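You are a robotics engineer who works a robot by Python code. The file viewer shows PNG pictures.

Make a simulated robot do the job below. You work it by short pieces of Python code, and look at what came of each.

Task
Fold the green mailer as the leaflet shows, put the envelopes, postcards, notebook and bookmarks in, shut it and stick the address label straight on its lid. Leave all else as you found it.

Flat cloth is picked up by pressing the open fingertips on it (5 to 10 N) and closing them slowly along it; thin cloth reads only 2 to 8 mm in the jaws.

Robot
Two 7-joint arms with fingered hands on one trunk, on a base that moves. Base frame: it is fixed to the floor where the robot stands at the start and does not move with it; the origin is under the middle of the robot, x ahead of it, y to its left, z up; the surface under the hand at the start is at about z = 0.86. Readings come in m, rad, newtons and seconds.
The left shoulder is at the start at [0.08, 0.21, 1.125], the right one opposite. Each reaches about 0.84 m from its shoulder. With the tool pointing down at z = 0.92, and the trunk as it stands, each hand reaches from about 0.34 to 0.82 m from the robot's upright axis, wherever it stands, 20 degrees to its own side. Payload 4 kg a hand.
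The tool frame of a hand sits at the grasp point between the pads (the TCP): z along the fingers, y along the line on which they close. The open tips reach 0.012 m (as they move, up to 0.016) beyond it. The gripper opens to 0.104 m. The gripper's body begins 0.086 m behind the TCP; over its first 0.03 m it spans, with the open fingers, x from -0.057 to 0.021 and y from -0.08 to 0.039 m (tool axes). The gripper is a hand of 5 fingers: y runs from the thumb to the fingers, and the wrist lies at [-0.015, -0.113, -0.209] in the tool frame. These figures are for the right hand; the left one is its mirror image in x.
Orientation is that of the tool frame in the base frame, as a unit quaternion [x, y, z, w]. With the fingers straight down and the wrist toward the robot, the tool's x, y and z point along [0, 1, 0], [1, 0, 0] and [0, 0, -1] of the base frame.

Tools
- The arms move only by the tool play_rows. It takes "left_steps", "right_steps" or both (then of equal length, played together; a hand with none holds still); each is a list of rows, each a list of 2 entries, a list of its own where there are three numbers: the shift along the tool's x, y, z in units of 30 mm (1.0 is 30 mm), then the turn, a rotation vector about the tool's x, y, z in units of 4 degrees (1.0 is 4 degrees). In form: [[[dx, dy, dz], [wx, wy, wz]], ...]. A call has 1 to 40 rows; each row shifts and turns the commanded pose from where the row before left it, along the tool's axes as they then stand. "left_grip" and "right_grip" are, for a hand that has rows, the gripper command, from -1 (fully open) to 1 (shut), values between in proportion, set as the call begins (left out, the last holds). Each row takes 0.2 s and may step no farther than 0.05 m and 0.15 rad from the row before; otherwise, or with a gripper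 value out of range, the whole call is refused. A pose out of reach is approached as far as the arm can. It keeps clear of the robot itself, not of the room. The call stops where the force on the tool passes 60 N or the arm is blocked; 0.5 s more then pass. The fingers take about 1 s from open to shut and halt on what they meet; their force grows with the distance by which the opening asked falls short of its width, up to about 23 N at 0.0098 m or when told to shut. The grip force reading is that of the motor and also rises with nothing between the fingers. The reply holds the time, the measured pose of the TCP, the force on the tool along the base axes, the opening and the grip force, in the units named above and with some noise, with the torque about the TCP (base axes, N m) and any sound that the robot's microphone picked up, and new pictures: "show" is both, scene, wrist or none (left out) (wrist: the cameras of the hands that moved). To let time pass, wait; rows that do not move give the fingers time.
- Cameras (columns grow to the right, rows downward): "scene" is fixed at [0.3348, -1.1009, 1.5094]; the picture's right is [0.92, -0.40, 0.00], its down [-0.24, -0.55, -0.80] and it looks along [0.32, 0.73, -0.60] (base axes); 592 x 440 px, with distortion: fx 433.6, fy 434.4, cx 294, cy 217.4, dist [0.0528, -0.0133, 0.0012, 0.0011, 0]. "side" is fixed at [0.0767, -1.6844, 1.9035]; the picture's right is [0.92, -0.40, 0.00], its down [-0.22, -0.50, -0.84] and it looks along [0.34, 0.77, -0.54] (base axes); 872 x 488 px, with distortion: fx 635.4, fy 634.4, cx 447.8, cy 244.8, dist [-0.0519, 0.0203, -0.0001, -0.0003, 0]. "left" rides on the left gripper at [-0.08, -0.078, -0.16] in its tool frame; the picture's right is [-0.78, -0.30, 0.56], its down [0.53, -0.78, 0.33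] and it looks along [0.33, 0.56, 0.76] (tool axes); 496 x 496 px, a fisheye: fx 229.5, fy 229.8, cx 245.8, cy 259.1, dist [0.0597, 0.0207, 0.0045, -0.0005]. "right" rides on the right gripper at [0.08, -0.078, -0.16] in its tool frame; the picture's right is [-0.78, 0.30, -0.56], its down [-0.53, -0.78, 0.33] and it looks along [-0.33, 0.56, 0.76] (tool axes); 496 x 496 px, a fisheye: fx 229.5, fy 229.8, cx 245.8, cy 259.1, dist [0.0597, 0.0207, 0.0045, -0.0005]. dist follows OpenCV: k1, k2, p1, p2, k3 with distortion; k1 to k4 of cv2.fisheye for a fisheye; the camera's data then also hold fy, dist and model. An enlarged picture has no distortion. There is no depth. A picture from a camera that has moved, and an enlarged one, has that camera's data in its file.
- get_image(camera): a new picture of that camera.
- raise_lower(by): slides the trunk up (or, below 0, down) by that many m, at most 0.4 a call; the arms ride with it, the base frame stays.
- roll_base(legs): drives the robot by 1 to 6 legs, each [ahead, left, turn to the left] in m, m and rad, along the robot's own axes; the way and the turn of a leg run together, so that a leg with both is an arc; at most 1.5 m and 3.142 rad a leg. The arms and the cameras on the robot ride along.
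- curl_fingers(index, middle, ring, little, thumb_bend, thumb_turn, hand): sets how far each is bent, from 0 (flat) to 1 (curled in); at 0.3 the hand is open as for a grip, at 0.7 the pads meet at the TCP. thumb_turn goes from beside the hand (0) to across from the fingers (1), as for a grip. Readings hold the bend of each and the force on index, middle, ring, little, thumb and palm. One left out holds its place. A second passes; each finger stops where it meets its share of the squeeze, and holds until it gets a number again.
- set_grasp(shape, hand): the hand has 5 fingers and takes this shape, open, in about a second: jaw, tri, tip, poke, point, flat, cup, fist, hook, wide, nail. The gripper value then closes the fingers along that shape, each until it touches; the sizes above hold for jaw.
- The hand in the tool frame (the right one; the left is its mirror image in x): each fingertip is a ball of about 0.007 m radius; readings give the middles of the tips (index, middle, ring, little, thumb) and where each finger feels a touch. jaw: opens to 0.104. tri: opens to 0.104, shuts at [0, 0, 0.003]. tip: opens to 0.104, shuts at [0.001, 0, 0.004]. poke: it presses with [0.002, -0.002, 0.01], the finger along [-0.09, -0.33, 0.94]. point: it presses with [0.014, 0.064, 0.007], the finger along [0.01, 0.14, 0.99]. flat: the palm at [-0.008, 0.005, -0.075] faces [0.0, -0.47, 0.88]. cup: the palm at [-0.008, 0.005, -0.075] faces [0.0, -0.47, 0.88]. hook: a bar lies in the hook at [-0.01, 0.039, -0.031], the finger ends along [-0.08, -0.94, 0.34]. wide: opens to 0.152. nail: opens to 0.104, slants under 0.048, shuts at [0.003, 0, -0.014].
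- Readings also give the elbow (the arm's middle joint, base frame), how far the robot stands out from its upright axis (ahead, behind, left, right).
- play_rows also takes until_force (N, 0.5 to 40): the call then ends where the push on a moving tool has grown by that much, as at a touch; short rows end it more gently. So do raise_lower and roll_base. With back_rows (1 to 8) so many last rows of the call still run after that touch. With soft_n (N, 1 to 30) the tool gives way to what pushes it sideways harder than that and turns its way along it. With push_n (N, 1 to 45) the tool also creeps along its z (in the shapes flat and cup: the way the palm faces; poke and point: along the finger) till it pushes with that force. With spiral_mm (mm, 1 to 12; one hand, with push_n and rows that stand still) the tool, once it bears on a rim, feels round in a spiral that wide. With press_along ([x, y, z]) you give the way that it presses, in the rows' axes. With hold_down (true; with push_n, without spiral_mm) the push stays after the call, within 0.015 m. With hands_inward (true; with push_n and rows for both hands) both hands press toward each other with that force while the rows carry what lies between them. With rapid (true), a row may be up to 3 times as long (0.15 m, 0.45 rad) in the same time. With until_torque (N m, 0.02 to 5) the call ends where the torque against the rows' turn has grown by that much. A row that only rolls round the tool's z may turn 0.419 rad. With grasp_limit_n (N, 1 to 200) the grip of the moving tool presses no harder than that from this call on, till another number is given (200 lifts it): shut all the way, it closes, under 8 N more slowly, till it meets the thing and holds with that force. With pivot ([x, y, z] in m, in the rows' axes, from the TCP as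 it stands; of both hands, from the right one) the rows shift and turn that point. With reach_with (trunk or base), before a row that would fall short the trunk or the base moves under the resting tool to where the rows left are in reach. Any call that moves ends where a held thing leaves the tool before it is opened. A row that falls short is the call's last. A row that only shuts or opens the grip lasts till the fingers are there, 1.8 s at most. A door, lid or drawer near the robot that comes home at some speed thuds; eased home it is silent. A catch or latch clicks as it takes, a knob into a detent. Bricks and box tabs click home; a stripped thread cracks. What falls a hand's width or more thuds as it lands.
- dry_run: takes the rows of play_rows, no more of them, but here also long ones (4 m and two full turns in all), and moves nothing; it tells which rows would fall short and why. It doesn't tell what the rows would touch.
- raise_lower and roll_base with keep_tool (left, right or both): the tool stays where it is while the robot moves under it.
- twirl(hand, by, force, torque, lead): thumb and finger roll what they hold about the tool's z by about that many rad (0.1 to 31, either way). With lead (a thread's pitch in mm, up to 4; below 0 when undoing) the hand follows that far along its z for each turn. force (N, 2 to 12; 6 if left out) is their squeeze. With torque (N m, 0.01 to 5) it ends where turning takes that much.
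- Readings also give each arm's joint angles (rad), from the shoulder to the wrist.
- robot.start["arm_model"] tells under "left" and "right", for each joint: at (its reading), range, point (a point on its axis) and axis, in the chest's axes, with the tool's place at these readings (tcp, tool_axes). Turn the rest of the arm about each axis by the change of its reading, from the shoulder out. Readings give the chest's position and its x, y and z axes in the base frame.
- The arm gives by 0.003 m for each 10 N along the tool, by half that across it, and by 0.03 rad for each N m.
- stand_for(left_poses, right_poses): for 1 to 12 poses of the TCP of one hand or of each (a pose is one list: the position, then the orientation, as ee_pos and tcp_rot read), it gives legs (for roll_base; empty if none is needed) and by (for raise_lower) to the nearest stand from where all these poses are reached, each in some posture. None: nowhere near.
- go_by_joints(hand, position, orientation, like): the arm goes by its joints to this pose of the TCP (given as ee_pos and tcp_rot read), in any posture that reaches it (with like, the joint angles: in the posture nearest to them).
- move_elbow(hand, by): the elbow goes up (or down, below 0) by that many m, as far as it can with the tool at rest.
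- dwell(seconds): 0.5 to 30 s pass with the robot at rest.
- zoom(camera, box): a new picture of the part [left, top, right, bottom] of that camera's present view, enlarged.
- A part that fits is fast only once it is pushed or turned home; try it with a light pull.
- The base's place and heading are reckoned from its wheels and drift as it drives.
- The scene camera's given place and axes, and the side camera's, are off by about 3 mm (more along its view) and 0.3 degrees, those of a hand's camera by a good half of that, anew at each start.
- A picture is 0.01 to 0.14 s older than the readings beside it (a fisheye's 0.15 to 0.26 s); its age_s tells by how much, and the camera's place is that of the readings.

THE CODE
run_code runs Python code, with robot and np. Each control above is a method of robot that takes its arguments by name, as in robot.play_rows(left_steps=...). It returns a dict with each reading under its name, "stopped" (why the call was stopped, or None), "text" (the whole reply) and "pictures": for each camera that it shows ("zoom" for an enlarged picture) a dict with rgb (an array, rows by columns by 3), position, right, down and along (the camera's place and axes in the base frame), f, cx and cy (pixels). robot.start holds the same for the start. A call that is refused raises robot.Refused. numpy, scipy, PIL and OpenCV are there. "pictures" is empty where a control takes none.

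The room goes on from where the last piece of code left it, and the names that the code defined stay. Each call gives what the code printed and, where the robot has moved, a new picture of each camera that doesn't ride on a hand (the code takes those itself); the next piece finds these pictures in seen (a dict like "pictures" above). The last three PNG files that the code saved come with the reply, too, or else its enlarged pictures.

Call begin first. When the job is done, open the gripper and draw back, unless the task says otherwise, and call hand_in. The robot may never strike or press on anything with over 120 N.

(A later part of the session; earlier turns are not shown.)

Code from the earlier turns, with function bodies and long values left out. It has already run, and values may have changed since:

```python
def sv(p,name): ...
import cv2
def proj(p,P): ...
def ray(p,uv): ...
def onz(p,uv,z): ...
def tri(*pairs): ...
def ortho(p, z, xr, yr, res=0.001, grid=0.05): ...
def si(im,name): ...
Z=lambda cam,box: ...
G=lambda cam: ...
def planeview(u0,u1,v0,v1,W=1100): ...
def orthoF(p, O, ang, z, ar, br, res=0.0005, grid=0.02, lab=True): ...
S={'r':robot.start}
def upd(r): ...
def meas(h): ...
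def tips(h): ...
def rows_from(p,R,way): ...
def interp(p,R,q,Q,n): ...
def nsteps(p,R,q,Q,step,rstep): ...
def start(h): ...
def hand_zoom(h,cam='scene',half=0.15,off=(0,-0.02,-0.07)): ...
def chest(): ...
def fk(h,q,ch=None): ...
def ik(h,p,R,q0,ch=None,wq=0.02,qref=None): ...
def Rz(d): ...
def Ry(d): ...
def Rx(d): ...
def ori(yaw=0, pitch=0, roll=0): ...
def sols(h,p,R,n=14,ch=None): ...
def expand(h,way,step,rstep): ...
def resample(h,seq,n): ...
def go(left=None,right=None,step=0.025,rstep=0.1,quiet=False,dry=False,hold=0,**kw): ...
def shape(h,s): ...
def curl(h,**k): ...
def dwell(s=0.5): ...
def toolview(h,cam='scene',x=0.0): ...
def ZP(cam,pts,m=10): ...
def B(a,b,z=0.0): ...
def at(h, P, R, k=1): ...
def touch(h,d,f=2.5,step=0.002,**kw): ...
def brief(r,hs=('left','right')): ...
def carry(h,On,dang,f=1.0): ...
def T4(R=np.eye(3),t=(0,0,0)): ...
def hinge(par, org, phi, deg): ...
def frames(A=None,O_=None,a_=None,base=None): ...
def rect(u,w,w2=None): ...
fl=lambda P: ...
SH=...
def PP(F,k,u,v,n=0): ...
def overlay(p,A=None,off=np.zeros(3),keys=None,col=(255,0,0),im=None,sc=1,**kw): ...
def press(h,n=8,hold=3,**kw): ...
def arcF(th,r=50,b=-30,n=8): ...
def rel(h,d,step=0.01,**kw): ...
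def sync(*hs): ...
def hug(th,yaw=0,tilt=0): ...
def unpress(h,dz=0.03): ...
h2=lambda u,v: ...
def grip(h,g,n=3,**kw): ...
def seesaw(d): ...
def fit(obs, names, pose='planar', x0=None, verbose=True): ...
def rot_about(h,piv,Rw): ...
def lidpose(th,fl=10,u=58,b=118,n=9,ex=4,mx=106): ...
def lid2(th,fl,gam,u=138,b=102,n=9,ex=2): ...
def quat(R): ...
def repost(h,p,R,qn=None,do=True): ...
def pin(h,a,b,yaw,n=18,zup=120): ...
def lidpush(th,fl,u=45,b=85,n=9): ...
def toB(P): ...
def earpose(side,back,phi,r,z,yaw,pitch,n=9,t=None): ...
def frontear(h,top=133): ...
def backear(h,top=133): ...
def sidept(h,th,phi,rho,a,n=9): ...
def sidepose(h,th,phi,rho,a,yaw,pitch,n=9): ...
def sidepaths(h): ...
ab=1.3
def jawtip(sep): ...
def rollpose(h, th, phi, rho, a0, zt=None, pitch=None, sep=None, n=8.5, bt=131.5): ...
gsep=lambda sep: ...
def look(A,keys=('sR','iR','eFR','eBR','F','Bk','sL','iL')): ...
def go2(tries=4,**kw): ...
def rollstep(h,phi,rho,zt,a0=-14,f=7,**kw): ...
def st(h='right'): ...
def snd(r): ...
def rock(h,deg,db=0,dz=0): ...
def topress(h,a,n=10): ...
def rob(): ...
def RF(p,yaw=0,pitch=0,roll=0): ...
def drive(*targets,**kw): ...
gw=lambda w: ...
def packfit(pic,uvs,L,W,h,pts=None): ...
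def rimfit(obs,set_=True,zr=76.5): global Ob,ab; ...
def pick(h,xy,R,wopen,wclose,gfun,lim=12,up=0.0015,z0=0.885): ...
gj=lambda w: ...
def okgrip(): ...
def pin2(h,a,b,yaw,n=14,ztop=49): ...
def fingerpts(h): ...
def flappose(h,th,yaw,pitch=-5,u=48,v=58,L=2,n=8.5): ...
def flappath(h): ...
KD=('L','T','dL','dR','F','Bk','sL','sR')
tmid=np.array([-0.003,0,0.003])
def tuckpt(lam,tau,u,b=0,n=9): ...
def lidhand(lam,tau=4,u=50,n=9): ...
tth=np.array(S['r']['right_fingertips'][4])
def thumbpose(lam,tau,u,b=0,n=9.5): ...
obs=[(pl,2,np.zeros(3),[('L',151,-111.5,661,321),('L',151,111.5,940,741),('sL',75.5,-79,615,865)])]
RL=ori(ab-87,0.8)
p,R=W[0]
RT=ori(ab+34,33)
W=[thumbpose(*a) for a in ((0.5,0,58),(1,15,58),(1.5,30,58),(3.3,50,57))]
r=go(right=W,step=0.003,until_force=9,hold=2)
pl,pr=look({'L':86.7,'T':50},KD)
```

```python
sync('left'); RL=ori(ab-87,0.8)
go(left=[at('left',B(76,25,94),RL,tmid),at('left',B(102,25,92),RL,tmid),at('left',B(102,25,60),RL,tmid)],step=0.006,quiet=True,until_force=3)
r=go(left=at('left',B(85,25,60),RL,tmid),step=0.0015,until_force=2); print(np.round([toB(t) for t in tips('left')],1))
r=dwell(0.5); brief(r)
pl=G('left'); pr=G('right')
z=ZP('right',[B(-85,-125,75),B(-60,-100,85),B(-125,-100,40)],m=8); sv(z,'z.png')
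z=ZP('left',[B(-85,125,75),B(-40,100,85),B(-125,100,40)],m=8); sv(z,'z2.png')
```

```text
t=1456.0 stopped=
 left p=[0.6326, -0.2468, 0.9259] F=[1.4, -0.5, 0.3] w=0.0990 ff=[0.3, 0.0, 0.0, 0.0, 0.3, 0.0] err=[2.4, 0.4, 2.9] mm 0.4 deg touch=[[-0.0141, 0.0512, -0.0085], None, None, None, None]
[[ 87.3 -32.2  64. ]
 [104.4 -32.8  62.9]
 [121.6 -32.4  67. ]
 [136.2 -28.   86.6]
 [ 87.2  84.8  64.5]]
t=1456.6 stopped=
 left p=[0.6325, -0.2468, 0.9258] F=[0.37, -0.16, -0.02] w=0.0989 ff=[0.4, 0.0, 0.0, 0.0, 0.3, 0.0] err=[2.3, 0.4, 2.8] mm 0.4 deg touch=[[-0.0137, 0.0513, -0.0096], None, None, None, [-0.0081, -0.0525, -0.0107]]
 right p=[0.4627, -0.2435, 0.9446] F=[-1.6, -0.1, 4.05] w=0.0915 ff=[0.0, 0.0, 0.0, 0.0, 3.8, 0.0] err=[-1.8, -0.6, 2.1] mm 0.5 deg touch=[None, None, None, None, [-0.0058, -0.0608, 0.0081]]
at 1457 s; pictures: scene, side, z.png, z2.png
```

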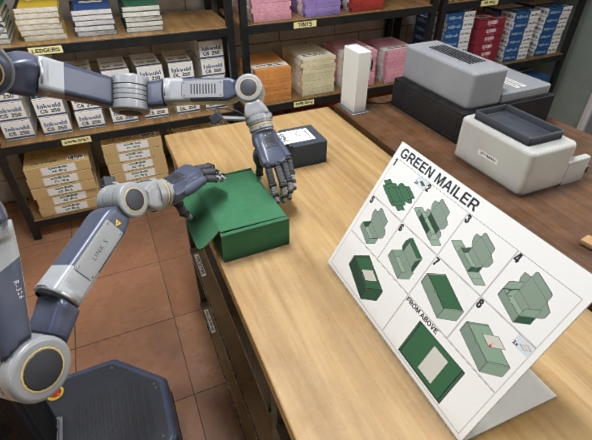

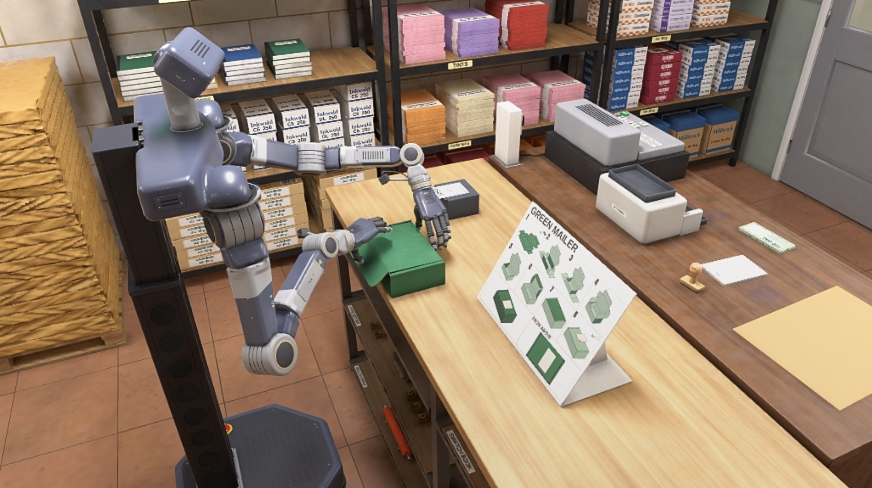

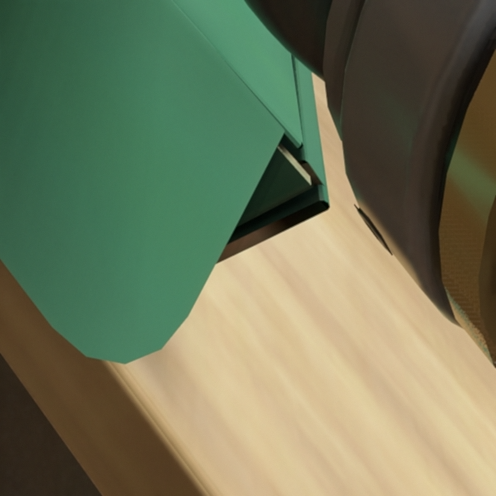

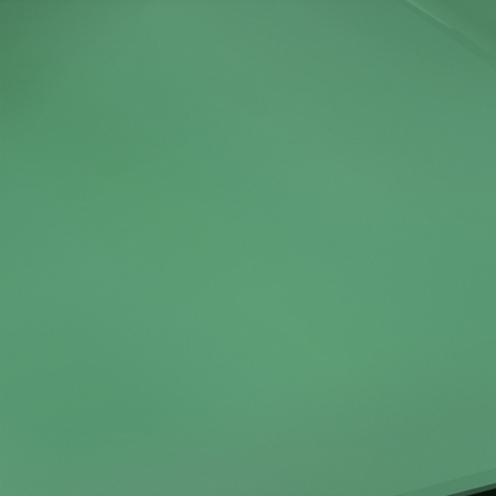

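```python
for a in ((5,60,57),(9,70,55),(16,80,54)):
    r=go(right=thumbpose(*a),step=0.002,until_force=6,hold=2); print(a,np.round(toB(tips('right')[4]),1),np.round(toB(tuckpt(*a,n=9.5)),1))
    if r['stopped']: break
brief(r,['left'])
pl,pr=look({'L':74,'T':80},KD)
```

```text
t=1460.8 stopped=
 right p=[0.469, -0.2429, 0.9422] F=[-3.61, -0.44, 2.55] w=0.0915 ff=[0.0, 0.0, 0.0, 0.0, 4.3, 0.1] err=[-1.4, 0.1, 1.5] mm 0.6 deg touch=[None, None, None, None, [-0.0035, -0.0618, 0.0078]]
(5, 60, 57) [-113.1    1.7   50.4] [-112.9   -0.    45.9]
t=1463.0 stopped=
 right p=[0.4763, -0.2437, 0.9507] F=[-3.68, -0.38, 1.61] w=0.0918 ff=[0.1, 0.1, 0.1, 0.1, 3.7, 0.0] err=[-0.9, -0.7, 1.8] mm 0.6 deg touch=[None, None, None, None, [-0.0059, -0.063, 0.0078]]
(9, 70, 55) [-106.4    0.7   57.9] [-106.1    0.    54.1]
t=1465.9 stopped=
 right p=[0.4832, -0.2448, 0.9664] F=[-0.54, -0.53, 0.75] w=0.0924 ff=[0.0, 0.0, 0.1, 0.0, 1.3, 0.0] err=[-0.7, -1.7, 0.4] mm 0.4 deg touch=[None, None, None, None, [-0.006, -0.0612, 0.0081]]
(16, 80, 54) [-96.8   0.1  75.2] [-99.4  -0.   71.3]
t=1465.9 stopped=
 left p=[0.6326, -0.2466, 0.9248] F=[2.25, 0.83, 0.67] w=0.0887 ff=[1.4, 0.0, 0.0, 0.1, 1.2, 0.0] err=[2.4, 0.6, 1.8] mm 0.3 deg touch=[[-0.0125, 0.0499, -0.0101], None, None, None, [-0.0079, -0.0556, -0.0058]]
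at 1466 s; pictures: scene, side, l.png, r.png
```

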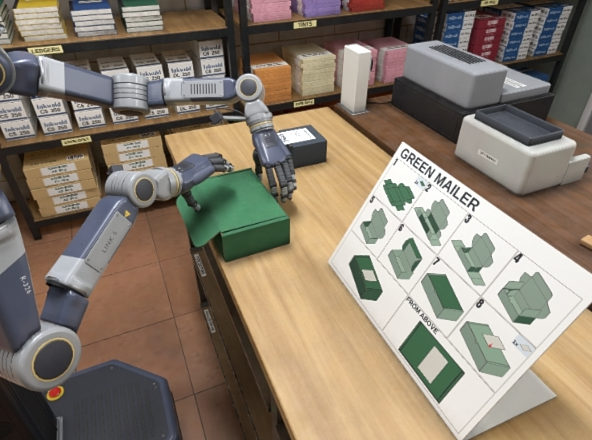

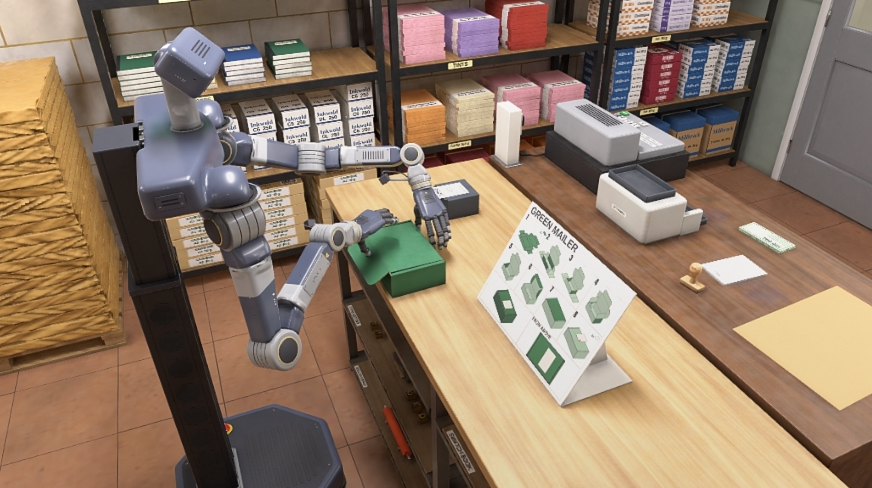

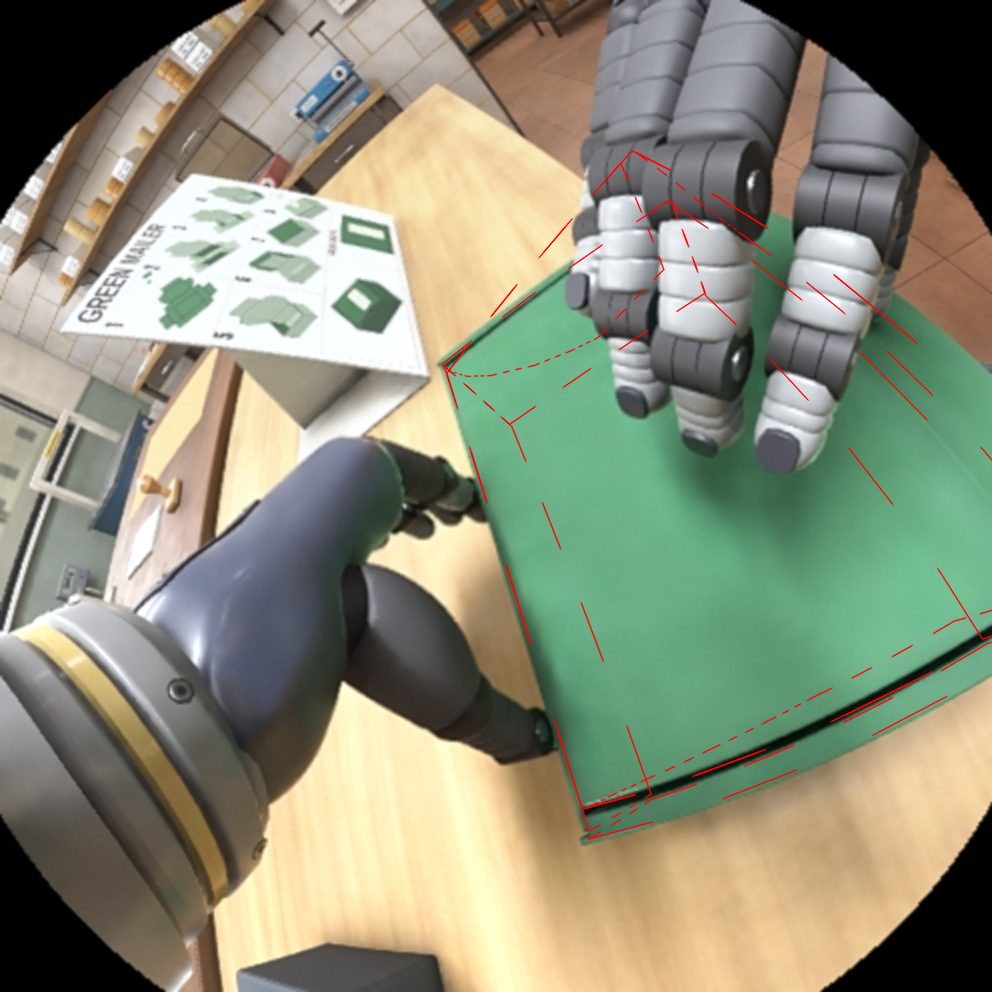

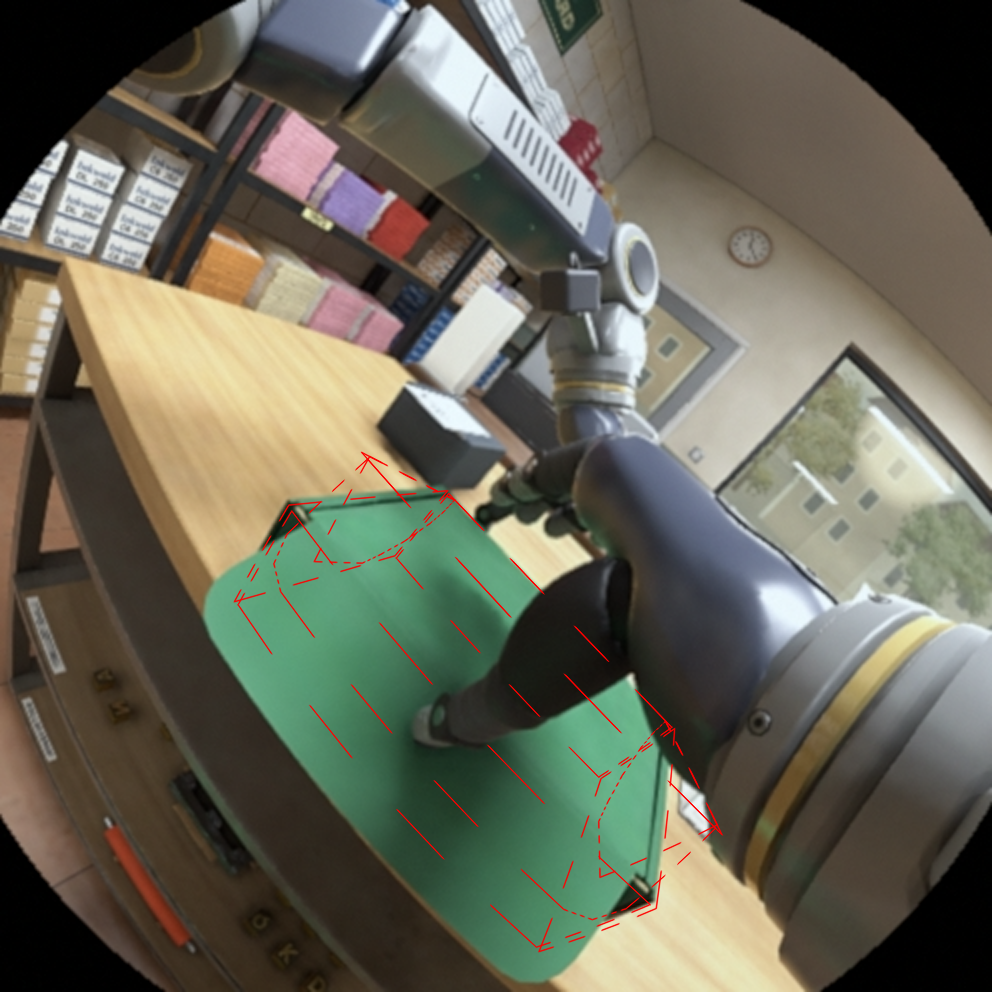

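```python
r=dwell(0.5) if 'dwell' in globals() else None
brief(S['r'])
print(np.round([toB(t) for t in tips('right')],0).tolist()); print(np.round([toB(t) for t in tips('left')],0).tolist())
A={'L':88.5,'T':33}
pl,pr=look(A,KD)
ps=ZP('scene',[B(-200,-200,0),B(200,200,200),B(-200,200,200),B(200,-200,0)],5)
si(ps['rgb'],'s.png')
print(KD, SH)
```

```text
t=1468.6 stopped=
 left p=[0.6324, -0.2467, 0.9249] F=[2.49, -0.07, 0.61] w=0.0890 ff=[1.4, 0.0, 0.0, 0.0, 1.1, 0.0] err=[2.2, 0.5, 1.9] mm 0.3 deg touch=[[-0.0134, 0.0494, -0.0095], None, None, None, [-0.0085, -0.0561, -0.0053]]
 right p=[0.4831, -0.2445, 0.9665] F=[-1.38, -0.08, 1.41] w=0.0924 ff=[0.0, 0.0, 0.0, 0.0, 2.1, 0.0] err=[-0.8, -1.4, 0.5] mm 0.4 deg touch=[None, None, None, None, [-0.0052, -0.0607, 0.0092]]
[[-20.0, 59.0, 136.0], [-10.0, 46.0, 135.0], [-1.0, 30.0, 137.0], [-4.0, 12.0, 151.0], [-98.0, 2.0, 74.0]]
[[87.0, -26.0, 62.0], [104.0, -33.0, 62.0], [121.0, -32.0, 66.0], [136.0, -28.0, 86.0], [86.0, 80.0, 62.0]]
('L', 'T', 'dL', 'dR', 'F', 'Bk', 'sL', 'sR') {'base': [(-78, -121), (78, -121), (78, 121), (-78, 121)], 'F': [(0, -119), (72, -119), (72, 119), (0, 119)], 'Bk': [(0, -119), (73, -119), (73, 119), (0, 119)], 'L': [(0, -111.5), (151, -111.5), (151, 111.5), (0, 111.5)], 'T': [(0, -107), (49, -107), (62, -101), (67, -89), (67, 89), (62, 101), (49, 107), (0, 107)], 'eFL': [(0, 2), (68, 2), (74, 7), (74, 54), (49, 66), (0, 70)], 'eFR': [(0, -2), (68, -2), (74, -7), (74, -54), (49, -66), (0, -70)], 'eBL': [(0, -2), (68, -2), (74, -7), (74, -54), (49, -66), (0, -70)], 'eBR': [(0, 2), (68, 2), (74, 7), (74, 54), (49, 66), (0, 70)], 'dL': [(0, -2), (12, -4), (24, -11), (43, -30), (56, -50), (64, -66), (64, -121), (0, -143)], 'dR': [(0, 2), (12, 4), (24, 11), (43, 30), (56, 50), (64, 66), (64, 121), (0, 143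)], 'sL': [(0, -79), (73.5, -79), (73.5, 79), (0, 79)], 'sR': [(0, -79), (73.5, -79), (73.5, 79), (0, 79)], 'mL': [(0, -75), (6, -75), (6, 75), (0, 75)], 'mR': [(0, -75), (6, -75), (6, 75), (0, 75)], 'iL': [(0, -75), (71, -72), (71, 72), (0, 75)], 'iR': [(0, -75), (71, -72), (71, 72), (0, 75)]}
at 1470 s; pictures: scene, side, l.png, r.png, s.png
```

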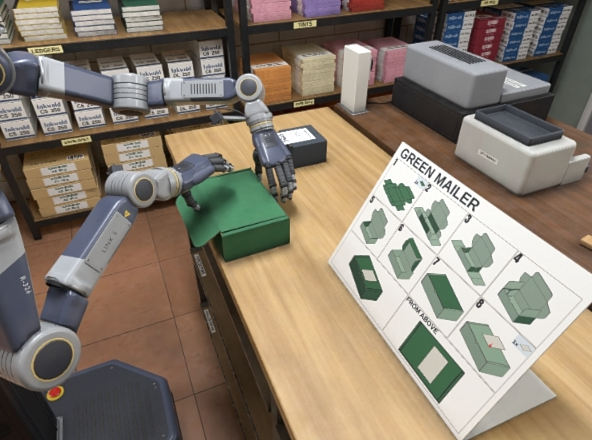

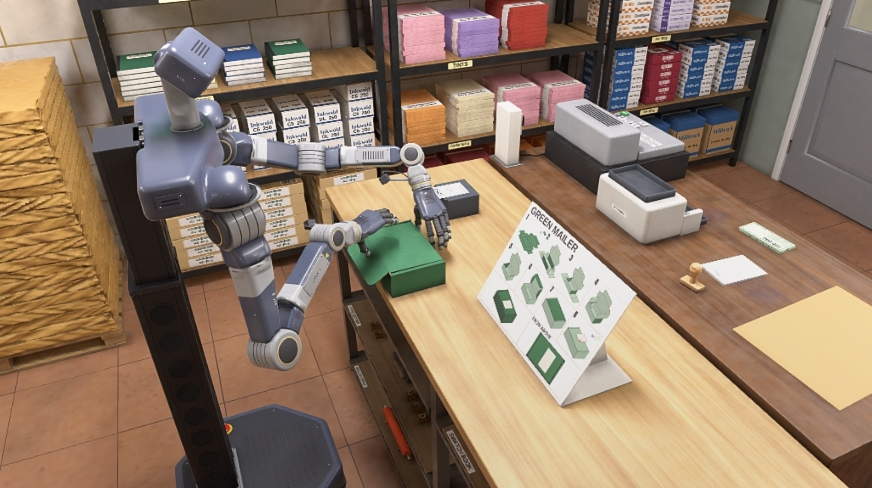

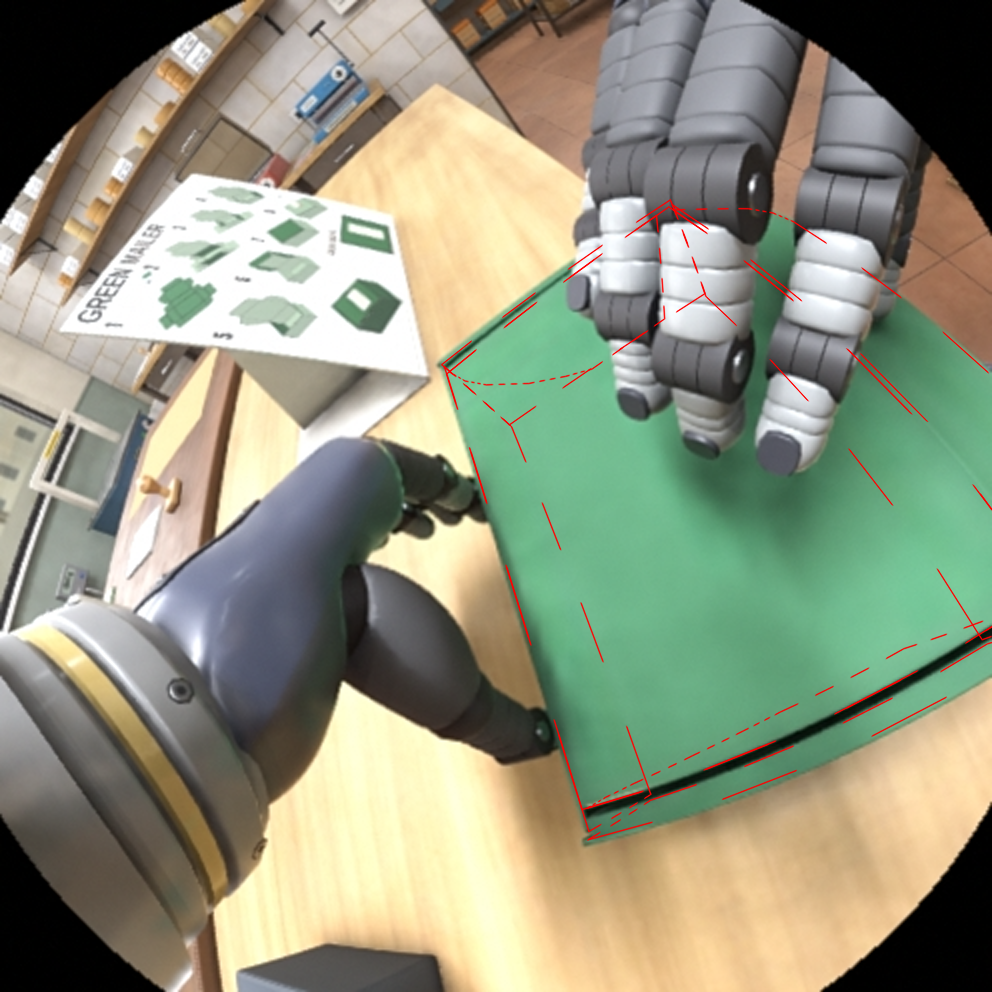

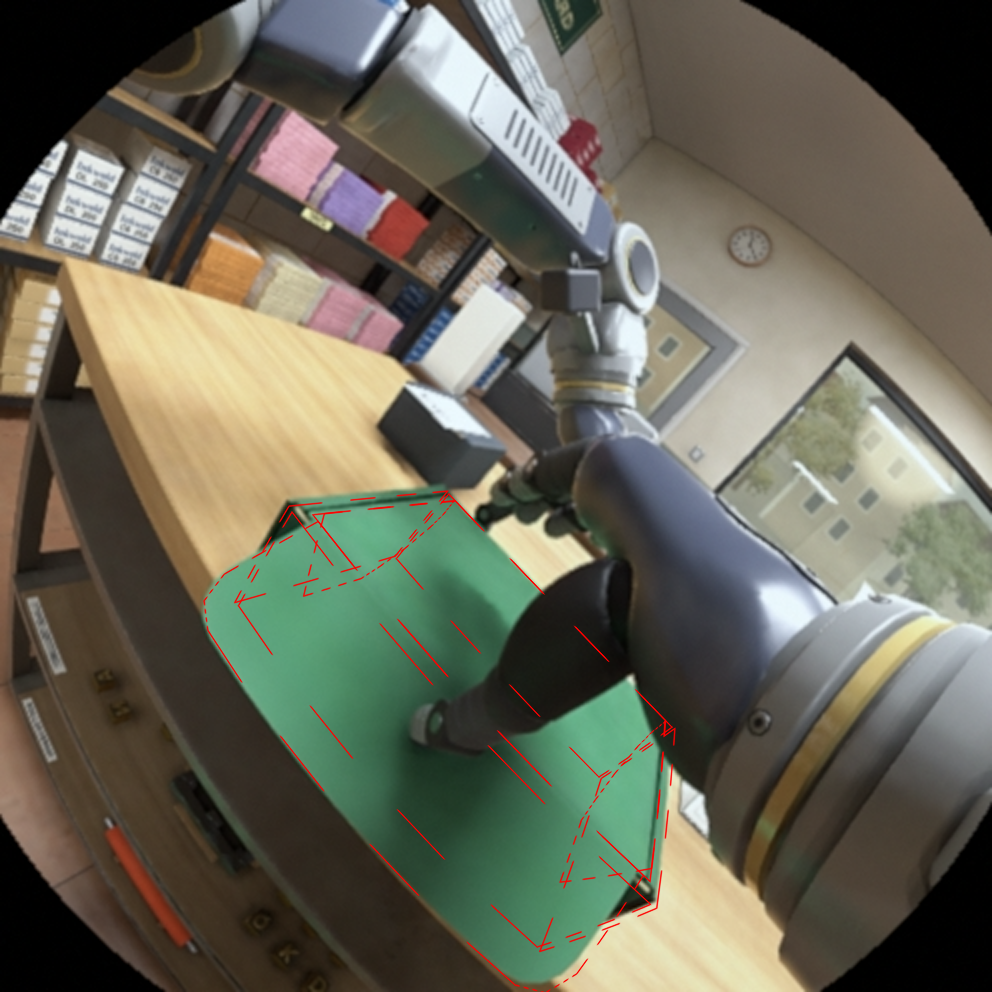

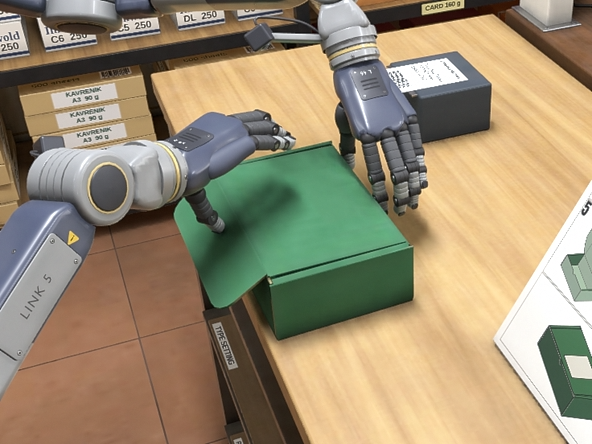

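```python
sync('right')
p,R=start('right')
r=go2(right=[(p+[-0.005,0,0.04],R),(p+[-0.02,0,0.09],R)],step=0.006,hold=2)
print(S['r']['right_joints'] if 'right_joints' in S['r'] else [k for k in S['r']])
tR=np.array([-0.011,0.059,0.004])
for yaw,pit in ((0,10),(10,10),(0,20),(10,5),(0,0)):
    RR=ori(ab+yaw,pit); print(yaw,pit)
    go(right=[at('right',B(-150,0,170),RR,tR),at('right',B(-150,0,90),RR,tR),at('right',B(-75,0,90),RR,tR)],dry=True)
pl,pr=look({'L':90-17,'T':25},KD)
ps=ZP('scene',[B(-200,-200,0),B(200,200,200),B(-200,200,200),B(200,-200,0)],5)
si(ps['rgb'],'s.png')
```

```text
t=1476.1 stopped=
 right p=[0.4646, -0.2447, 1.0564] F=[-0.06, -0.04, -0.16] w=0.1016 ff=[0.0, 0.0, 0.0, 0.0, 0.0, 0.1] err=[1.5, -0.2, -0.1] mm 0.4 deg
['stopped', 'text', 't', 'left_ee_pos', 'left_tcp_rot', 'left_ft_force', 'left_mean force', 'left_torque', 'left_width', 'left_gripper_force', 'left_shape', 'left_bend', 'left_finger forces', 'left_fingertips', 'left_touch', 'left_joint angles', 'left_elbow', 'right_ee_pos', 'right_tcp_rot', 'right_ft_force', 'right_mean force', 'right_torque', 'right_width', 'right_gripper_force', 'right_shape', 'right_bend', 'right_finger forces', 'right_fingertips', 'right_joint angles', 'right_elbow', "right joints allow a turn about the tool's z of", 'trunk travel left (down, up)', 'robot x, y, heading', 'stands out', 'chest position', 'chest axes', 'pictures']
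0 10
every row is in reach
right fingertips at the last pose, as now bent (base frame): [[0.469, -0.254, 0.95], [0.469, -0.271, 0.949], [0.468, -0.288, 0.952], [0.461, -0.303, 0.97], [0.351, -0.259, 0.93]]
10 10
every row is in reach
right fingertips at the last pose, as now bent (base frame): [[0.465, -0.254, 0.95], [0.468, -0.271, 0.949], [0.471, -0.288, 0.952], [0.467, -0.304, 0.97], [0.351, -0.28, 0.93]]
0 20
every row is in reach
right fingertips at the last pose, as now bent (base frame): [[0.468, -0.254, 0.95], [0.469, -0.271, 0.949], [0.467, -0.288, 0.952], [0.458, -0.303, 0.969], [0.356, -0.259, 0.91]]
10 5
every row is in reach
right fingertips at the last pose, as now bent (base frame): [[0.466, -0.254, 0.95], [0.469, -0.271, 0.949], [0.471, -0.288, 0.952], [0.469, -0.303, 0.971], [0.35, -0.28, 0.94]]
0 0
every row is in reach
right fingertips at the last pose, as now bent (base frame): [[0.469, -0.254, 0.95], [0.469, -0.271, 0.949], [0.468, -0.288, 0.952], [0.465, -0.303, 0.971], [0.35, -0.259, 0.951]]
at 1476 s; pictures: scene, side, l.png, r.png, s.png
```

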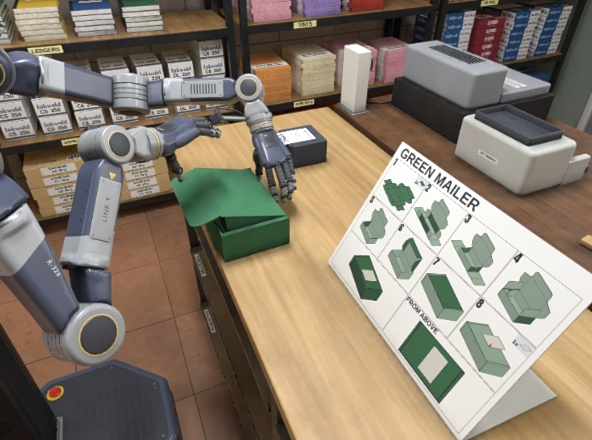

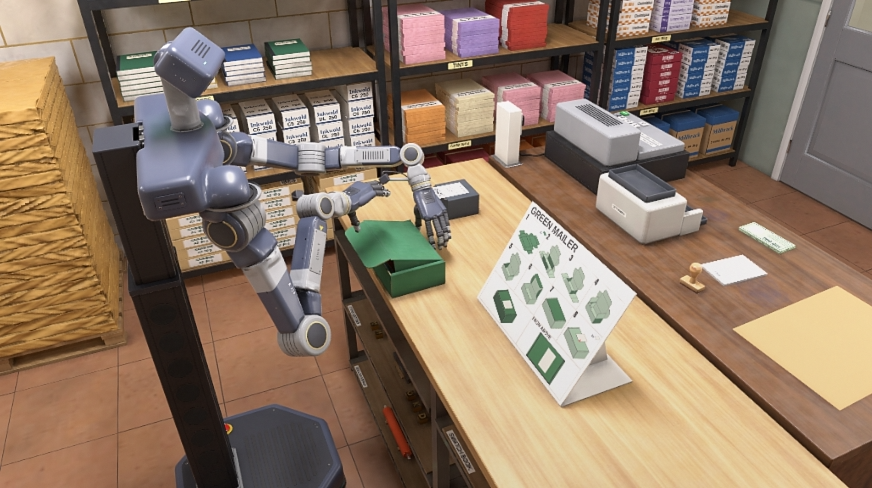

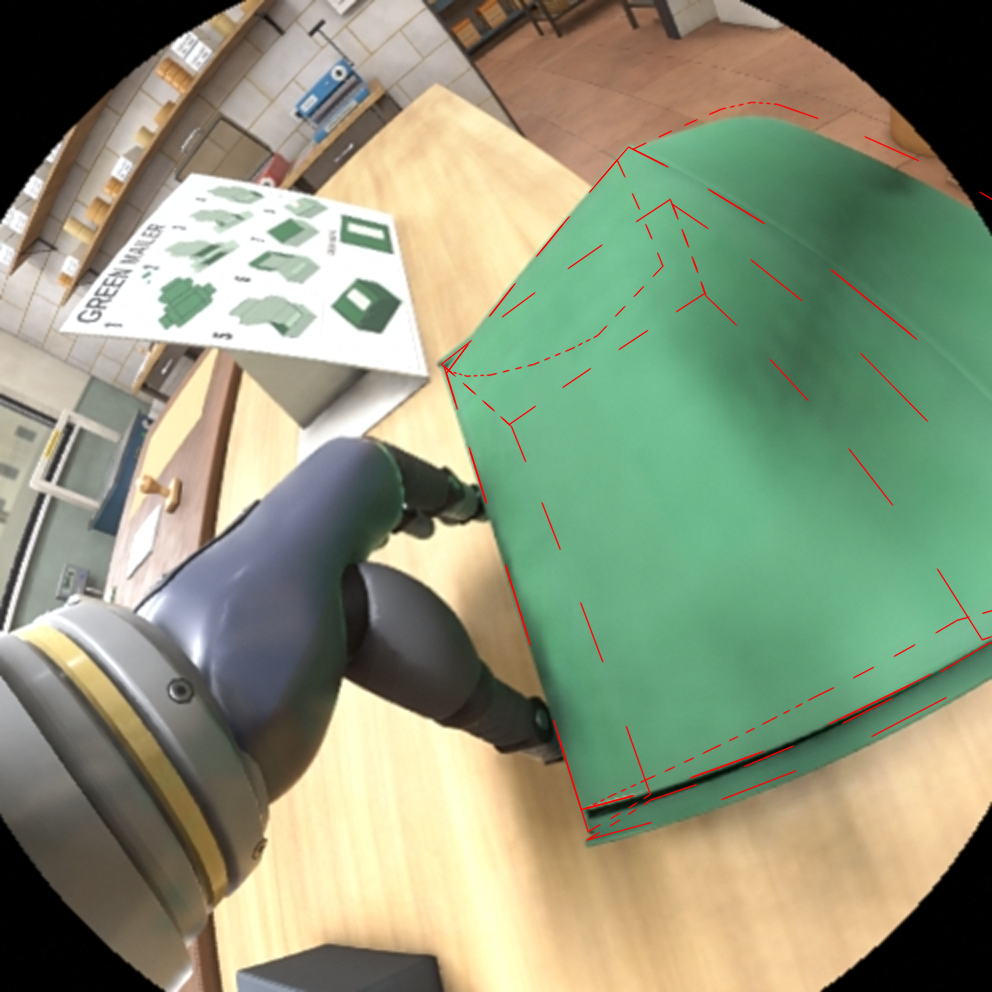

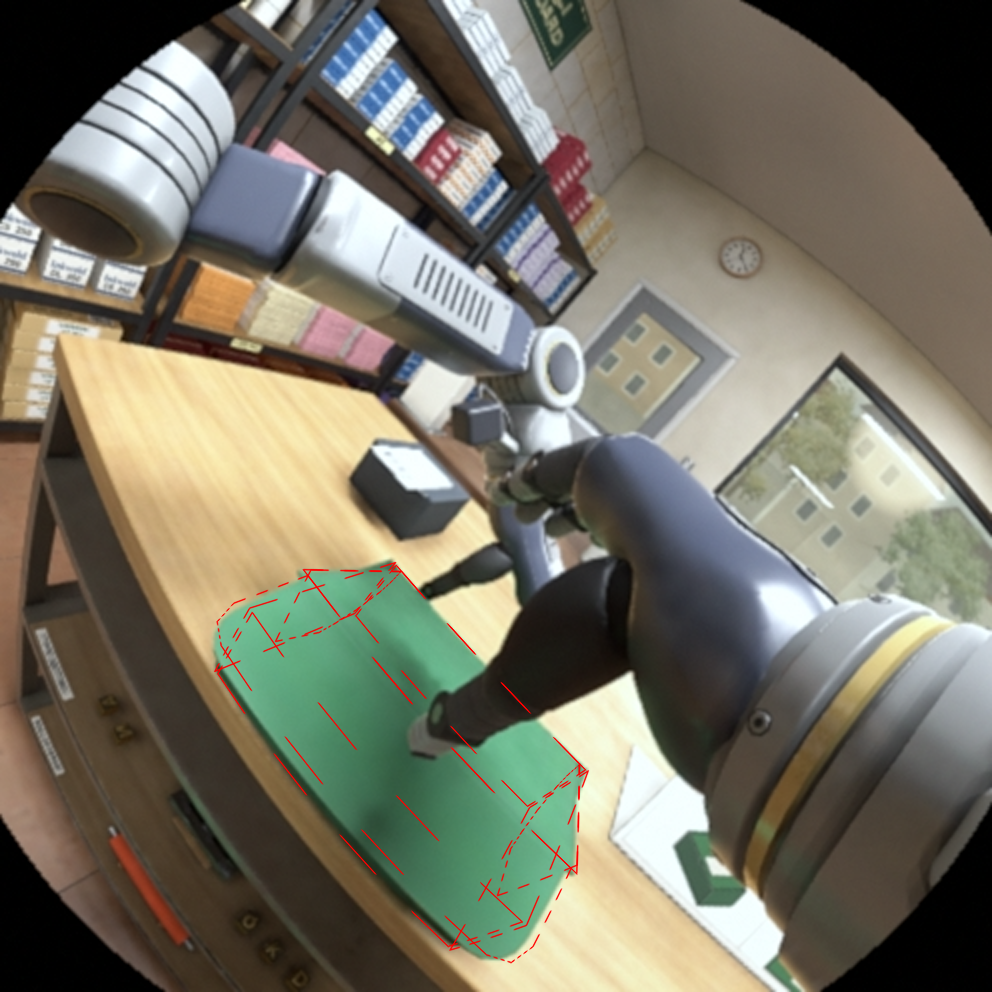

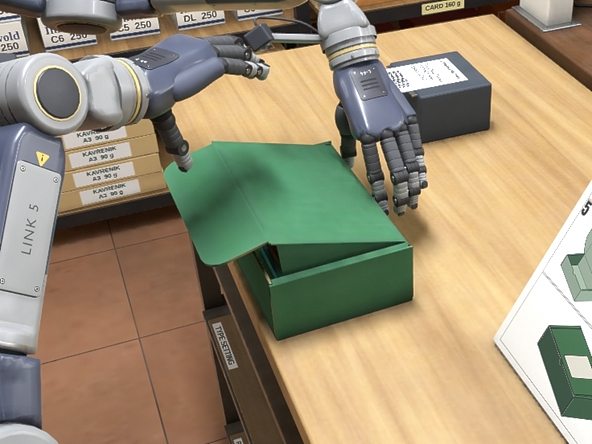

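```python
RD=ori(ab+0,7)
def fpose(a,z,b=0,R=None): return at('right',B(a,b,z),RD if R is None else R,tR)
r=go2(right=[fpose(-100,220,R=ori(ab+15,20)),fpose(-158,180)],step=0.015,until_force=4)
print(S['r']['right_joint angles'],S['r']['right_elbow'],S['r']['chest position'])
r=go2(right=[fpose(-158,85)],step=0.008,until_force=2,hold=1)
print(np.round([toB(t) for t in tips('right')],0).tolist())
print(S['r']['right_joint angles'],S['r']['right_elbow'],S['r']['chest position'])
pl,pr=look({'L':90-17,'T':30},KD)
ps=ZP('scene',[B(-200,-200,0),B(200,200,200),B(-250,200,200),B(200,-200,0)],5)
si(ps['rgb'],'s.png')
```

```text
t=1482.6 stopped=
 right p=[0.3275, -0.2586, 1.0368] F=[0.4, 0.8, -1.1] w=0.1016 ff=[0.1, 0.0, 0.1, 0.0, 0.0, 0.1] err=[2.5, -0.7, 0.0] mm 0.6 deg
[-1.562, 0.431, 0.389, 2.285, -0.983, -2.009, 0.401] [0.0989, -0.3614, 0.9551] [0.0323, -0.257, 1.2347]
t=1486.8 stopped=
 right p=[0.3259, -0.2573, 0.9402] F=[-0.4, -0.6, 0.3] w=0.1016 ff=[0.0, 0.0, 0.0, 0.1, 0.1, 0.0] err=[0.9, 0.6, -1.6] mm 0.6 deg
[[-158.0, 17.0, 85.0], [-158.0, 1.0, 84.0], [-158.0, -17.0, 87.0], [-162.0, -31.0, 105.0], [-275.0, 11.0, 70.0]]
[-1.613, 0.028, 0.407, 2.201, -0.74, -1.794, 0.848] [0.0927, -0.4803, 0.9343] [0.0321, -0.2575, 1.2347]
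at 1487 s; pictures: scene, side, l.png, r.png, s.png
```

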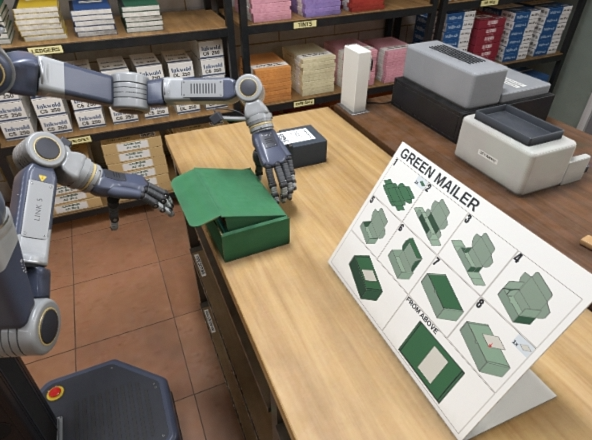

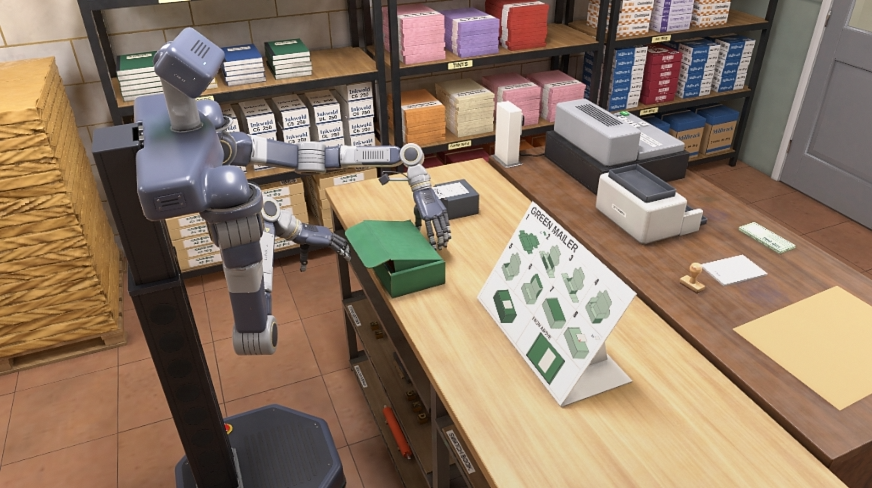

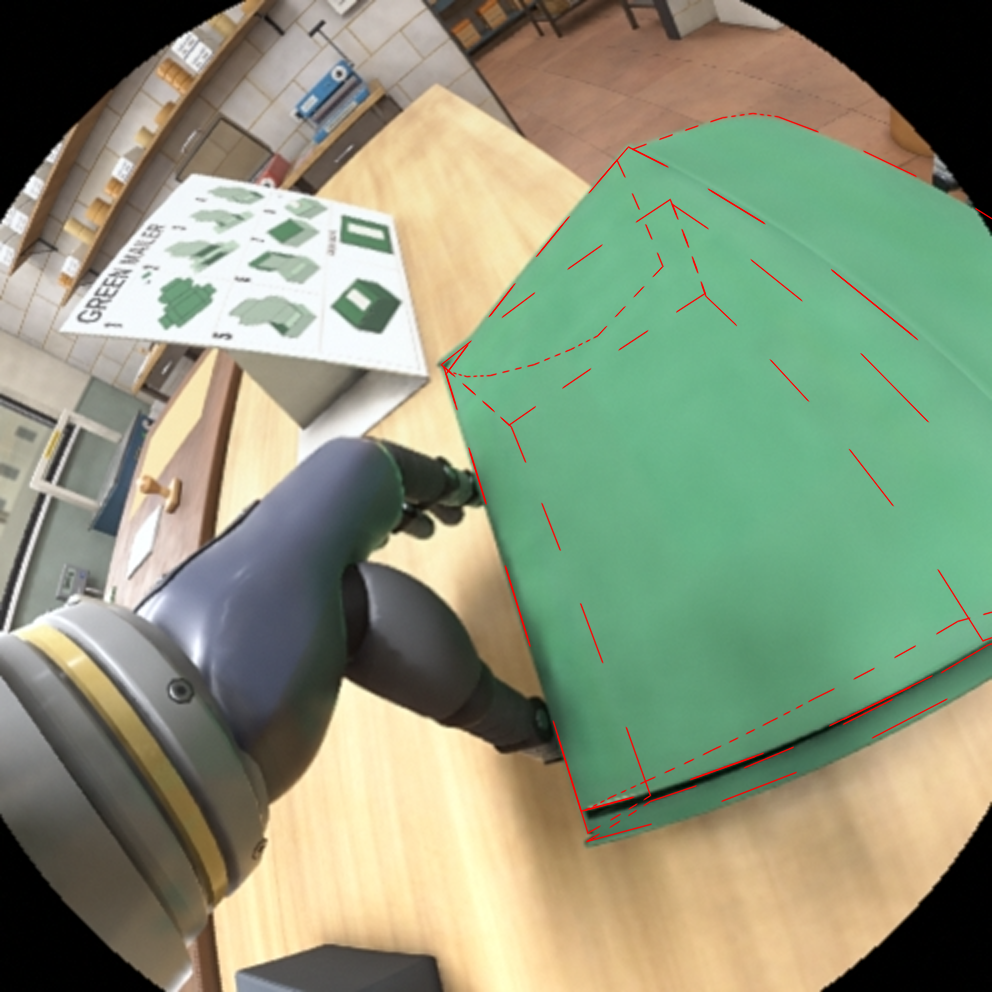

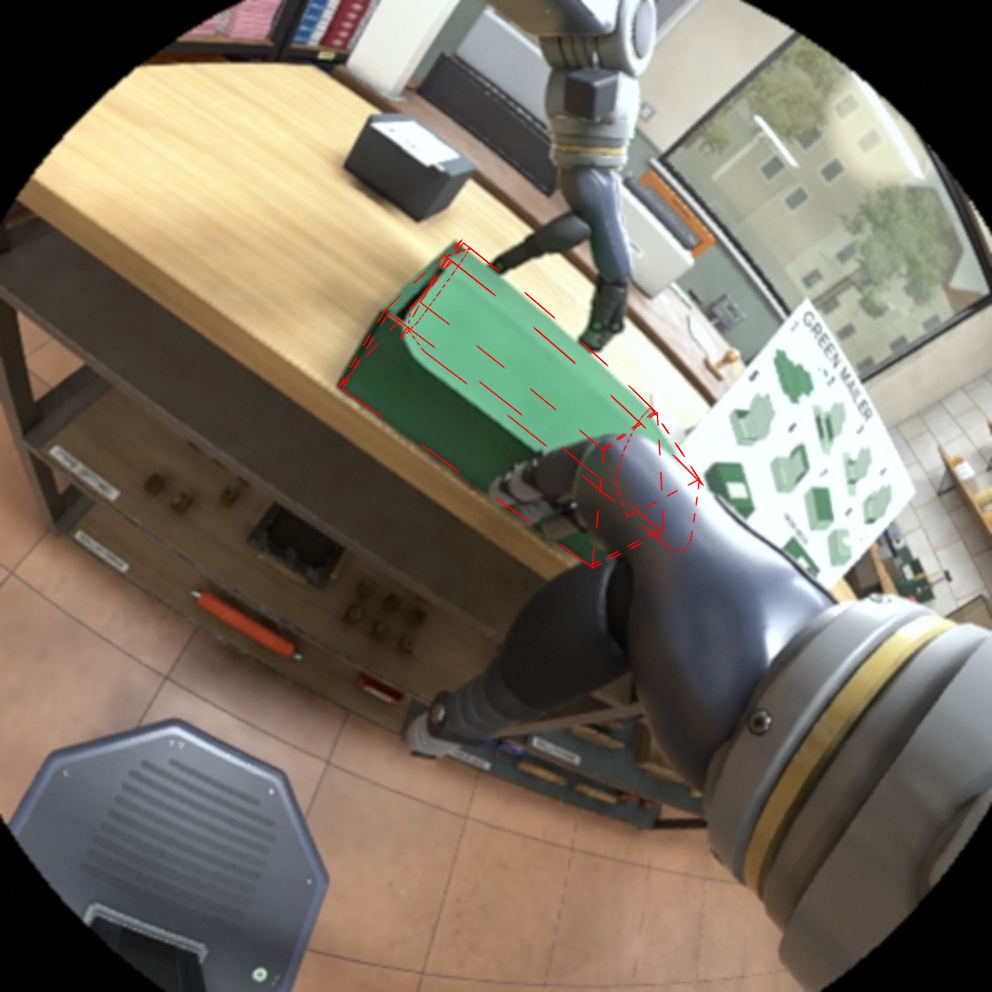

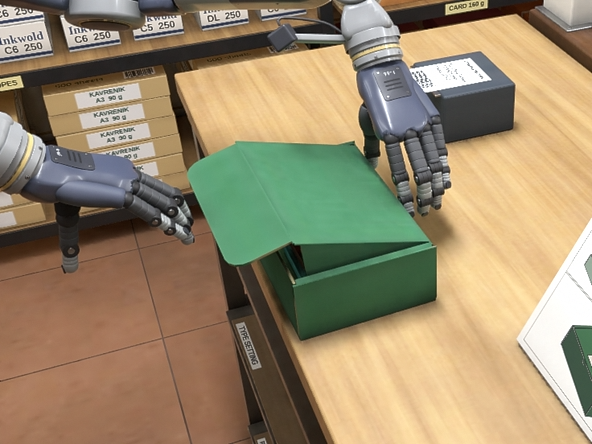

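```python
def prof(y,xr=(0.25,0.50),zr=(0.90,1.08),res=0.0004):
    pts=[(x,y,z) for x in xr for z in zr]
    pic=ZP('scene',pts,3)
    xs=np.arange(xr[0],xr[1],res); zs=np.arange(zr[1],zr[0],-res)
    X,Zz=np.meshgrid(xs,zs); W=np.c_[X.ravel(),np.full(X.size,y),Zz.ravel()]
    uv=proj(pic,W).astype(np.float32)
    im=cv2.remap(pic['rgb'],uv[:,0].reshape(X.shape),uv[:,1].reshape(X.shape),cv2.INTER_CUBIC)
    for x in np.arange(np.ceil(xr[0]*50)/50,xr[1],0.02): cv2.line(im,(int((x-xr[0])/res),0),(int((x-xr[0])/res),8),(255,0,0),1)
    return im
i1=prof(-0.29)
print(S['r']['right_bend'],S['r']['right_fingertips'])
r=curl('right',index=0.5,middle=0.5,ring=0.5,little=0.5)
print(S['r']['right_bend'],S['r']['right_fingertips'])
i2=prof(-0.29)
si(np.concatenate([i1,i2],1),'p.png')
```

```text
[0.31, 0.3, 0.3, 0.32, 0.3, 0.97] [[0.0055, 0.0585, 0.003], [-0.0109, 0.0585, 0.004], [-0.029, 0.0587, 0.001], [-0.0426, 0.0564, -0.0172], [0.0001, -0.0597, 0.0023]]
[0.45, 0.5, 0.5, 0.41, 0.33, 0.97] [[0.0064, 0.0391, 0.0064], [-0.0103, 0.0322, 0.0038], [-0.0284, 0.0336, 0.001], [-0.0449, 0.0457, -0.014], [0.0001, -0.0597, 0.0023]]
at 1488 s; pictures: scene, side, p.png
```

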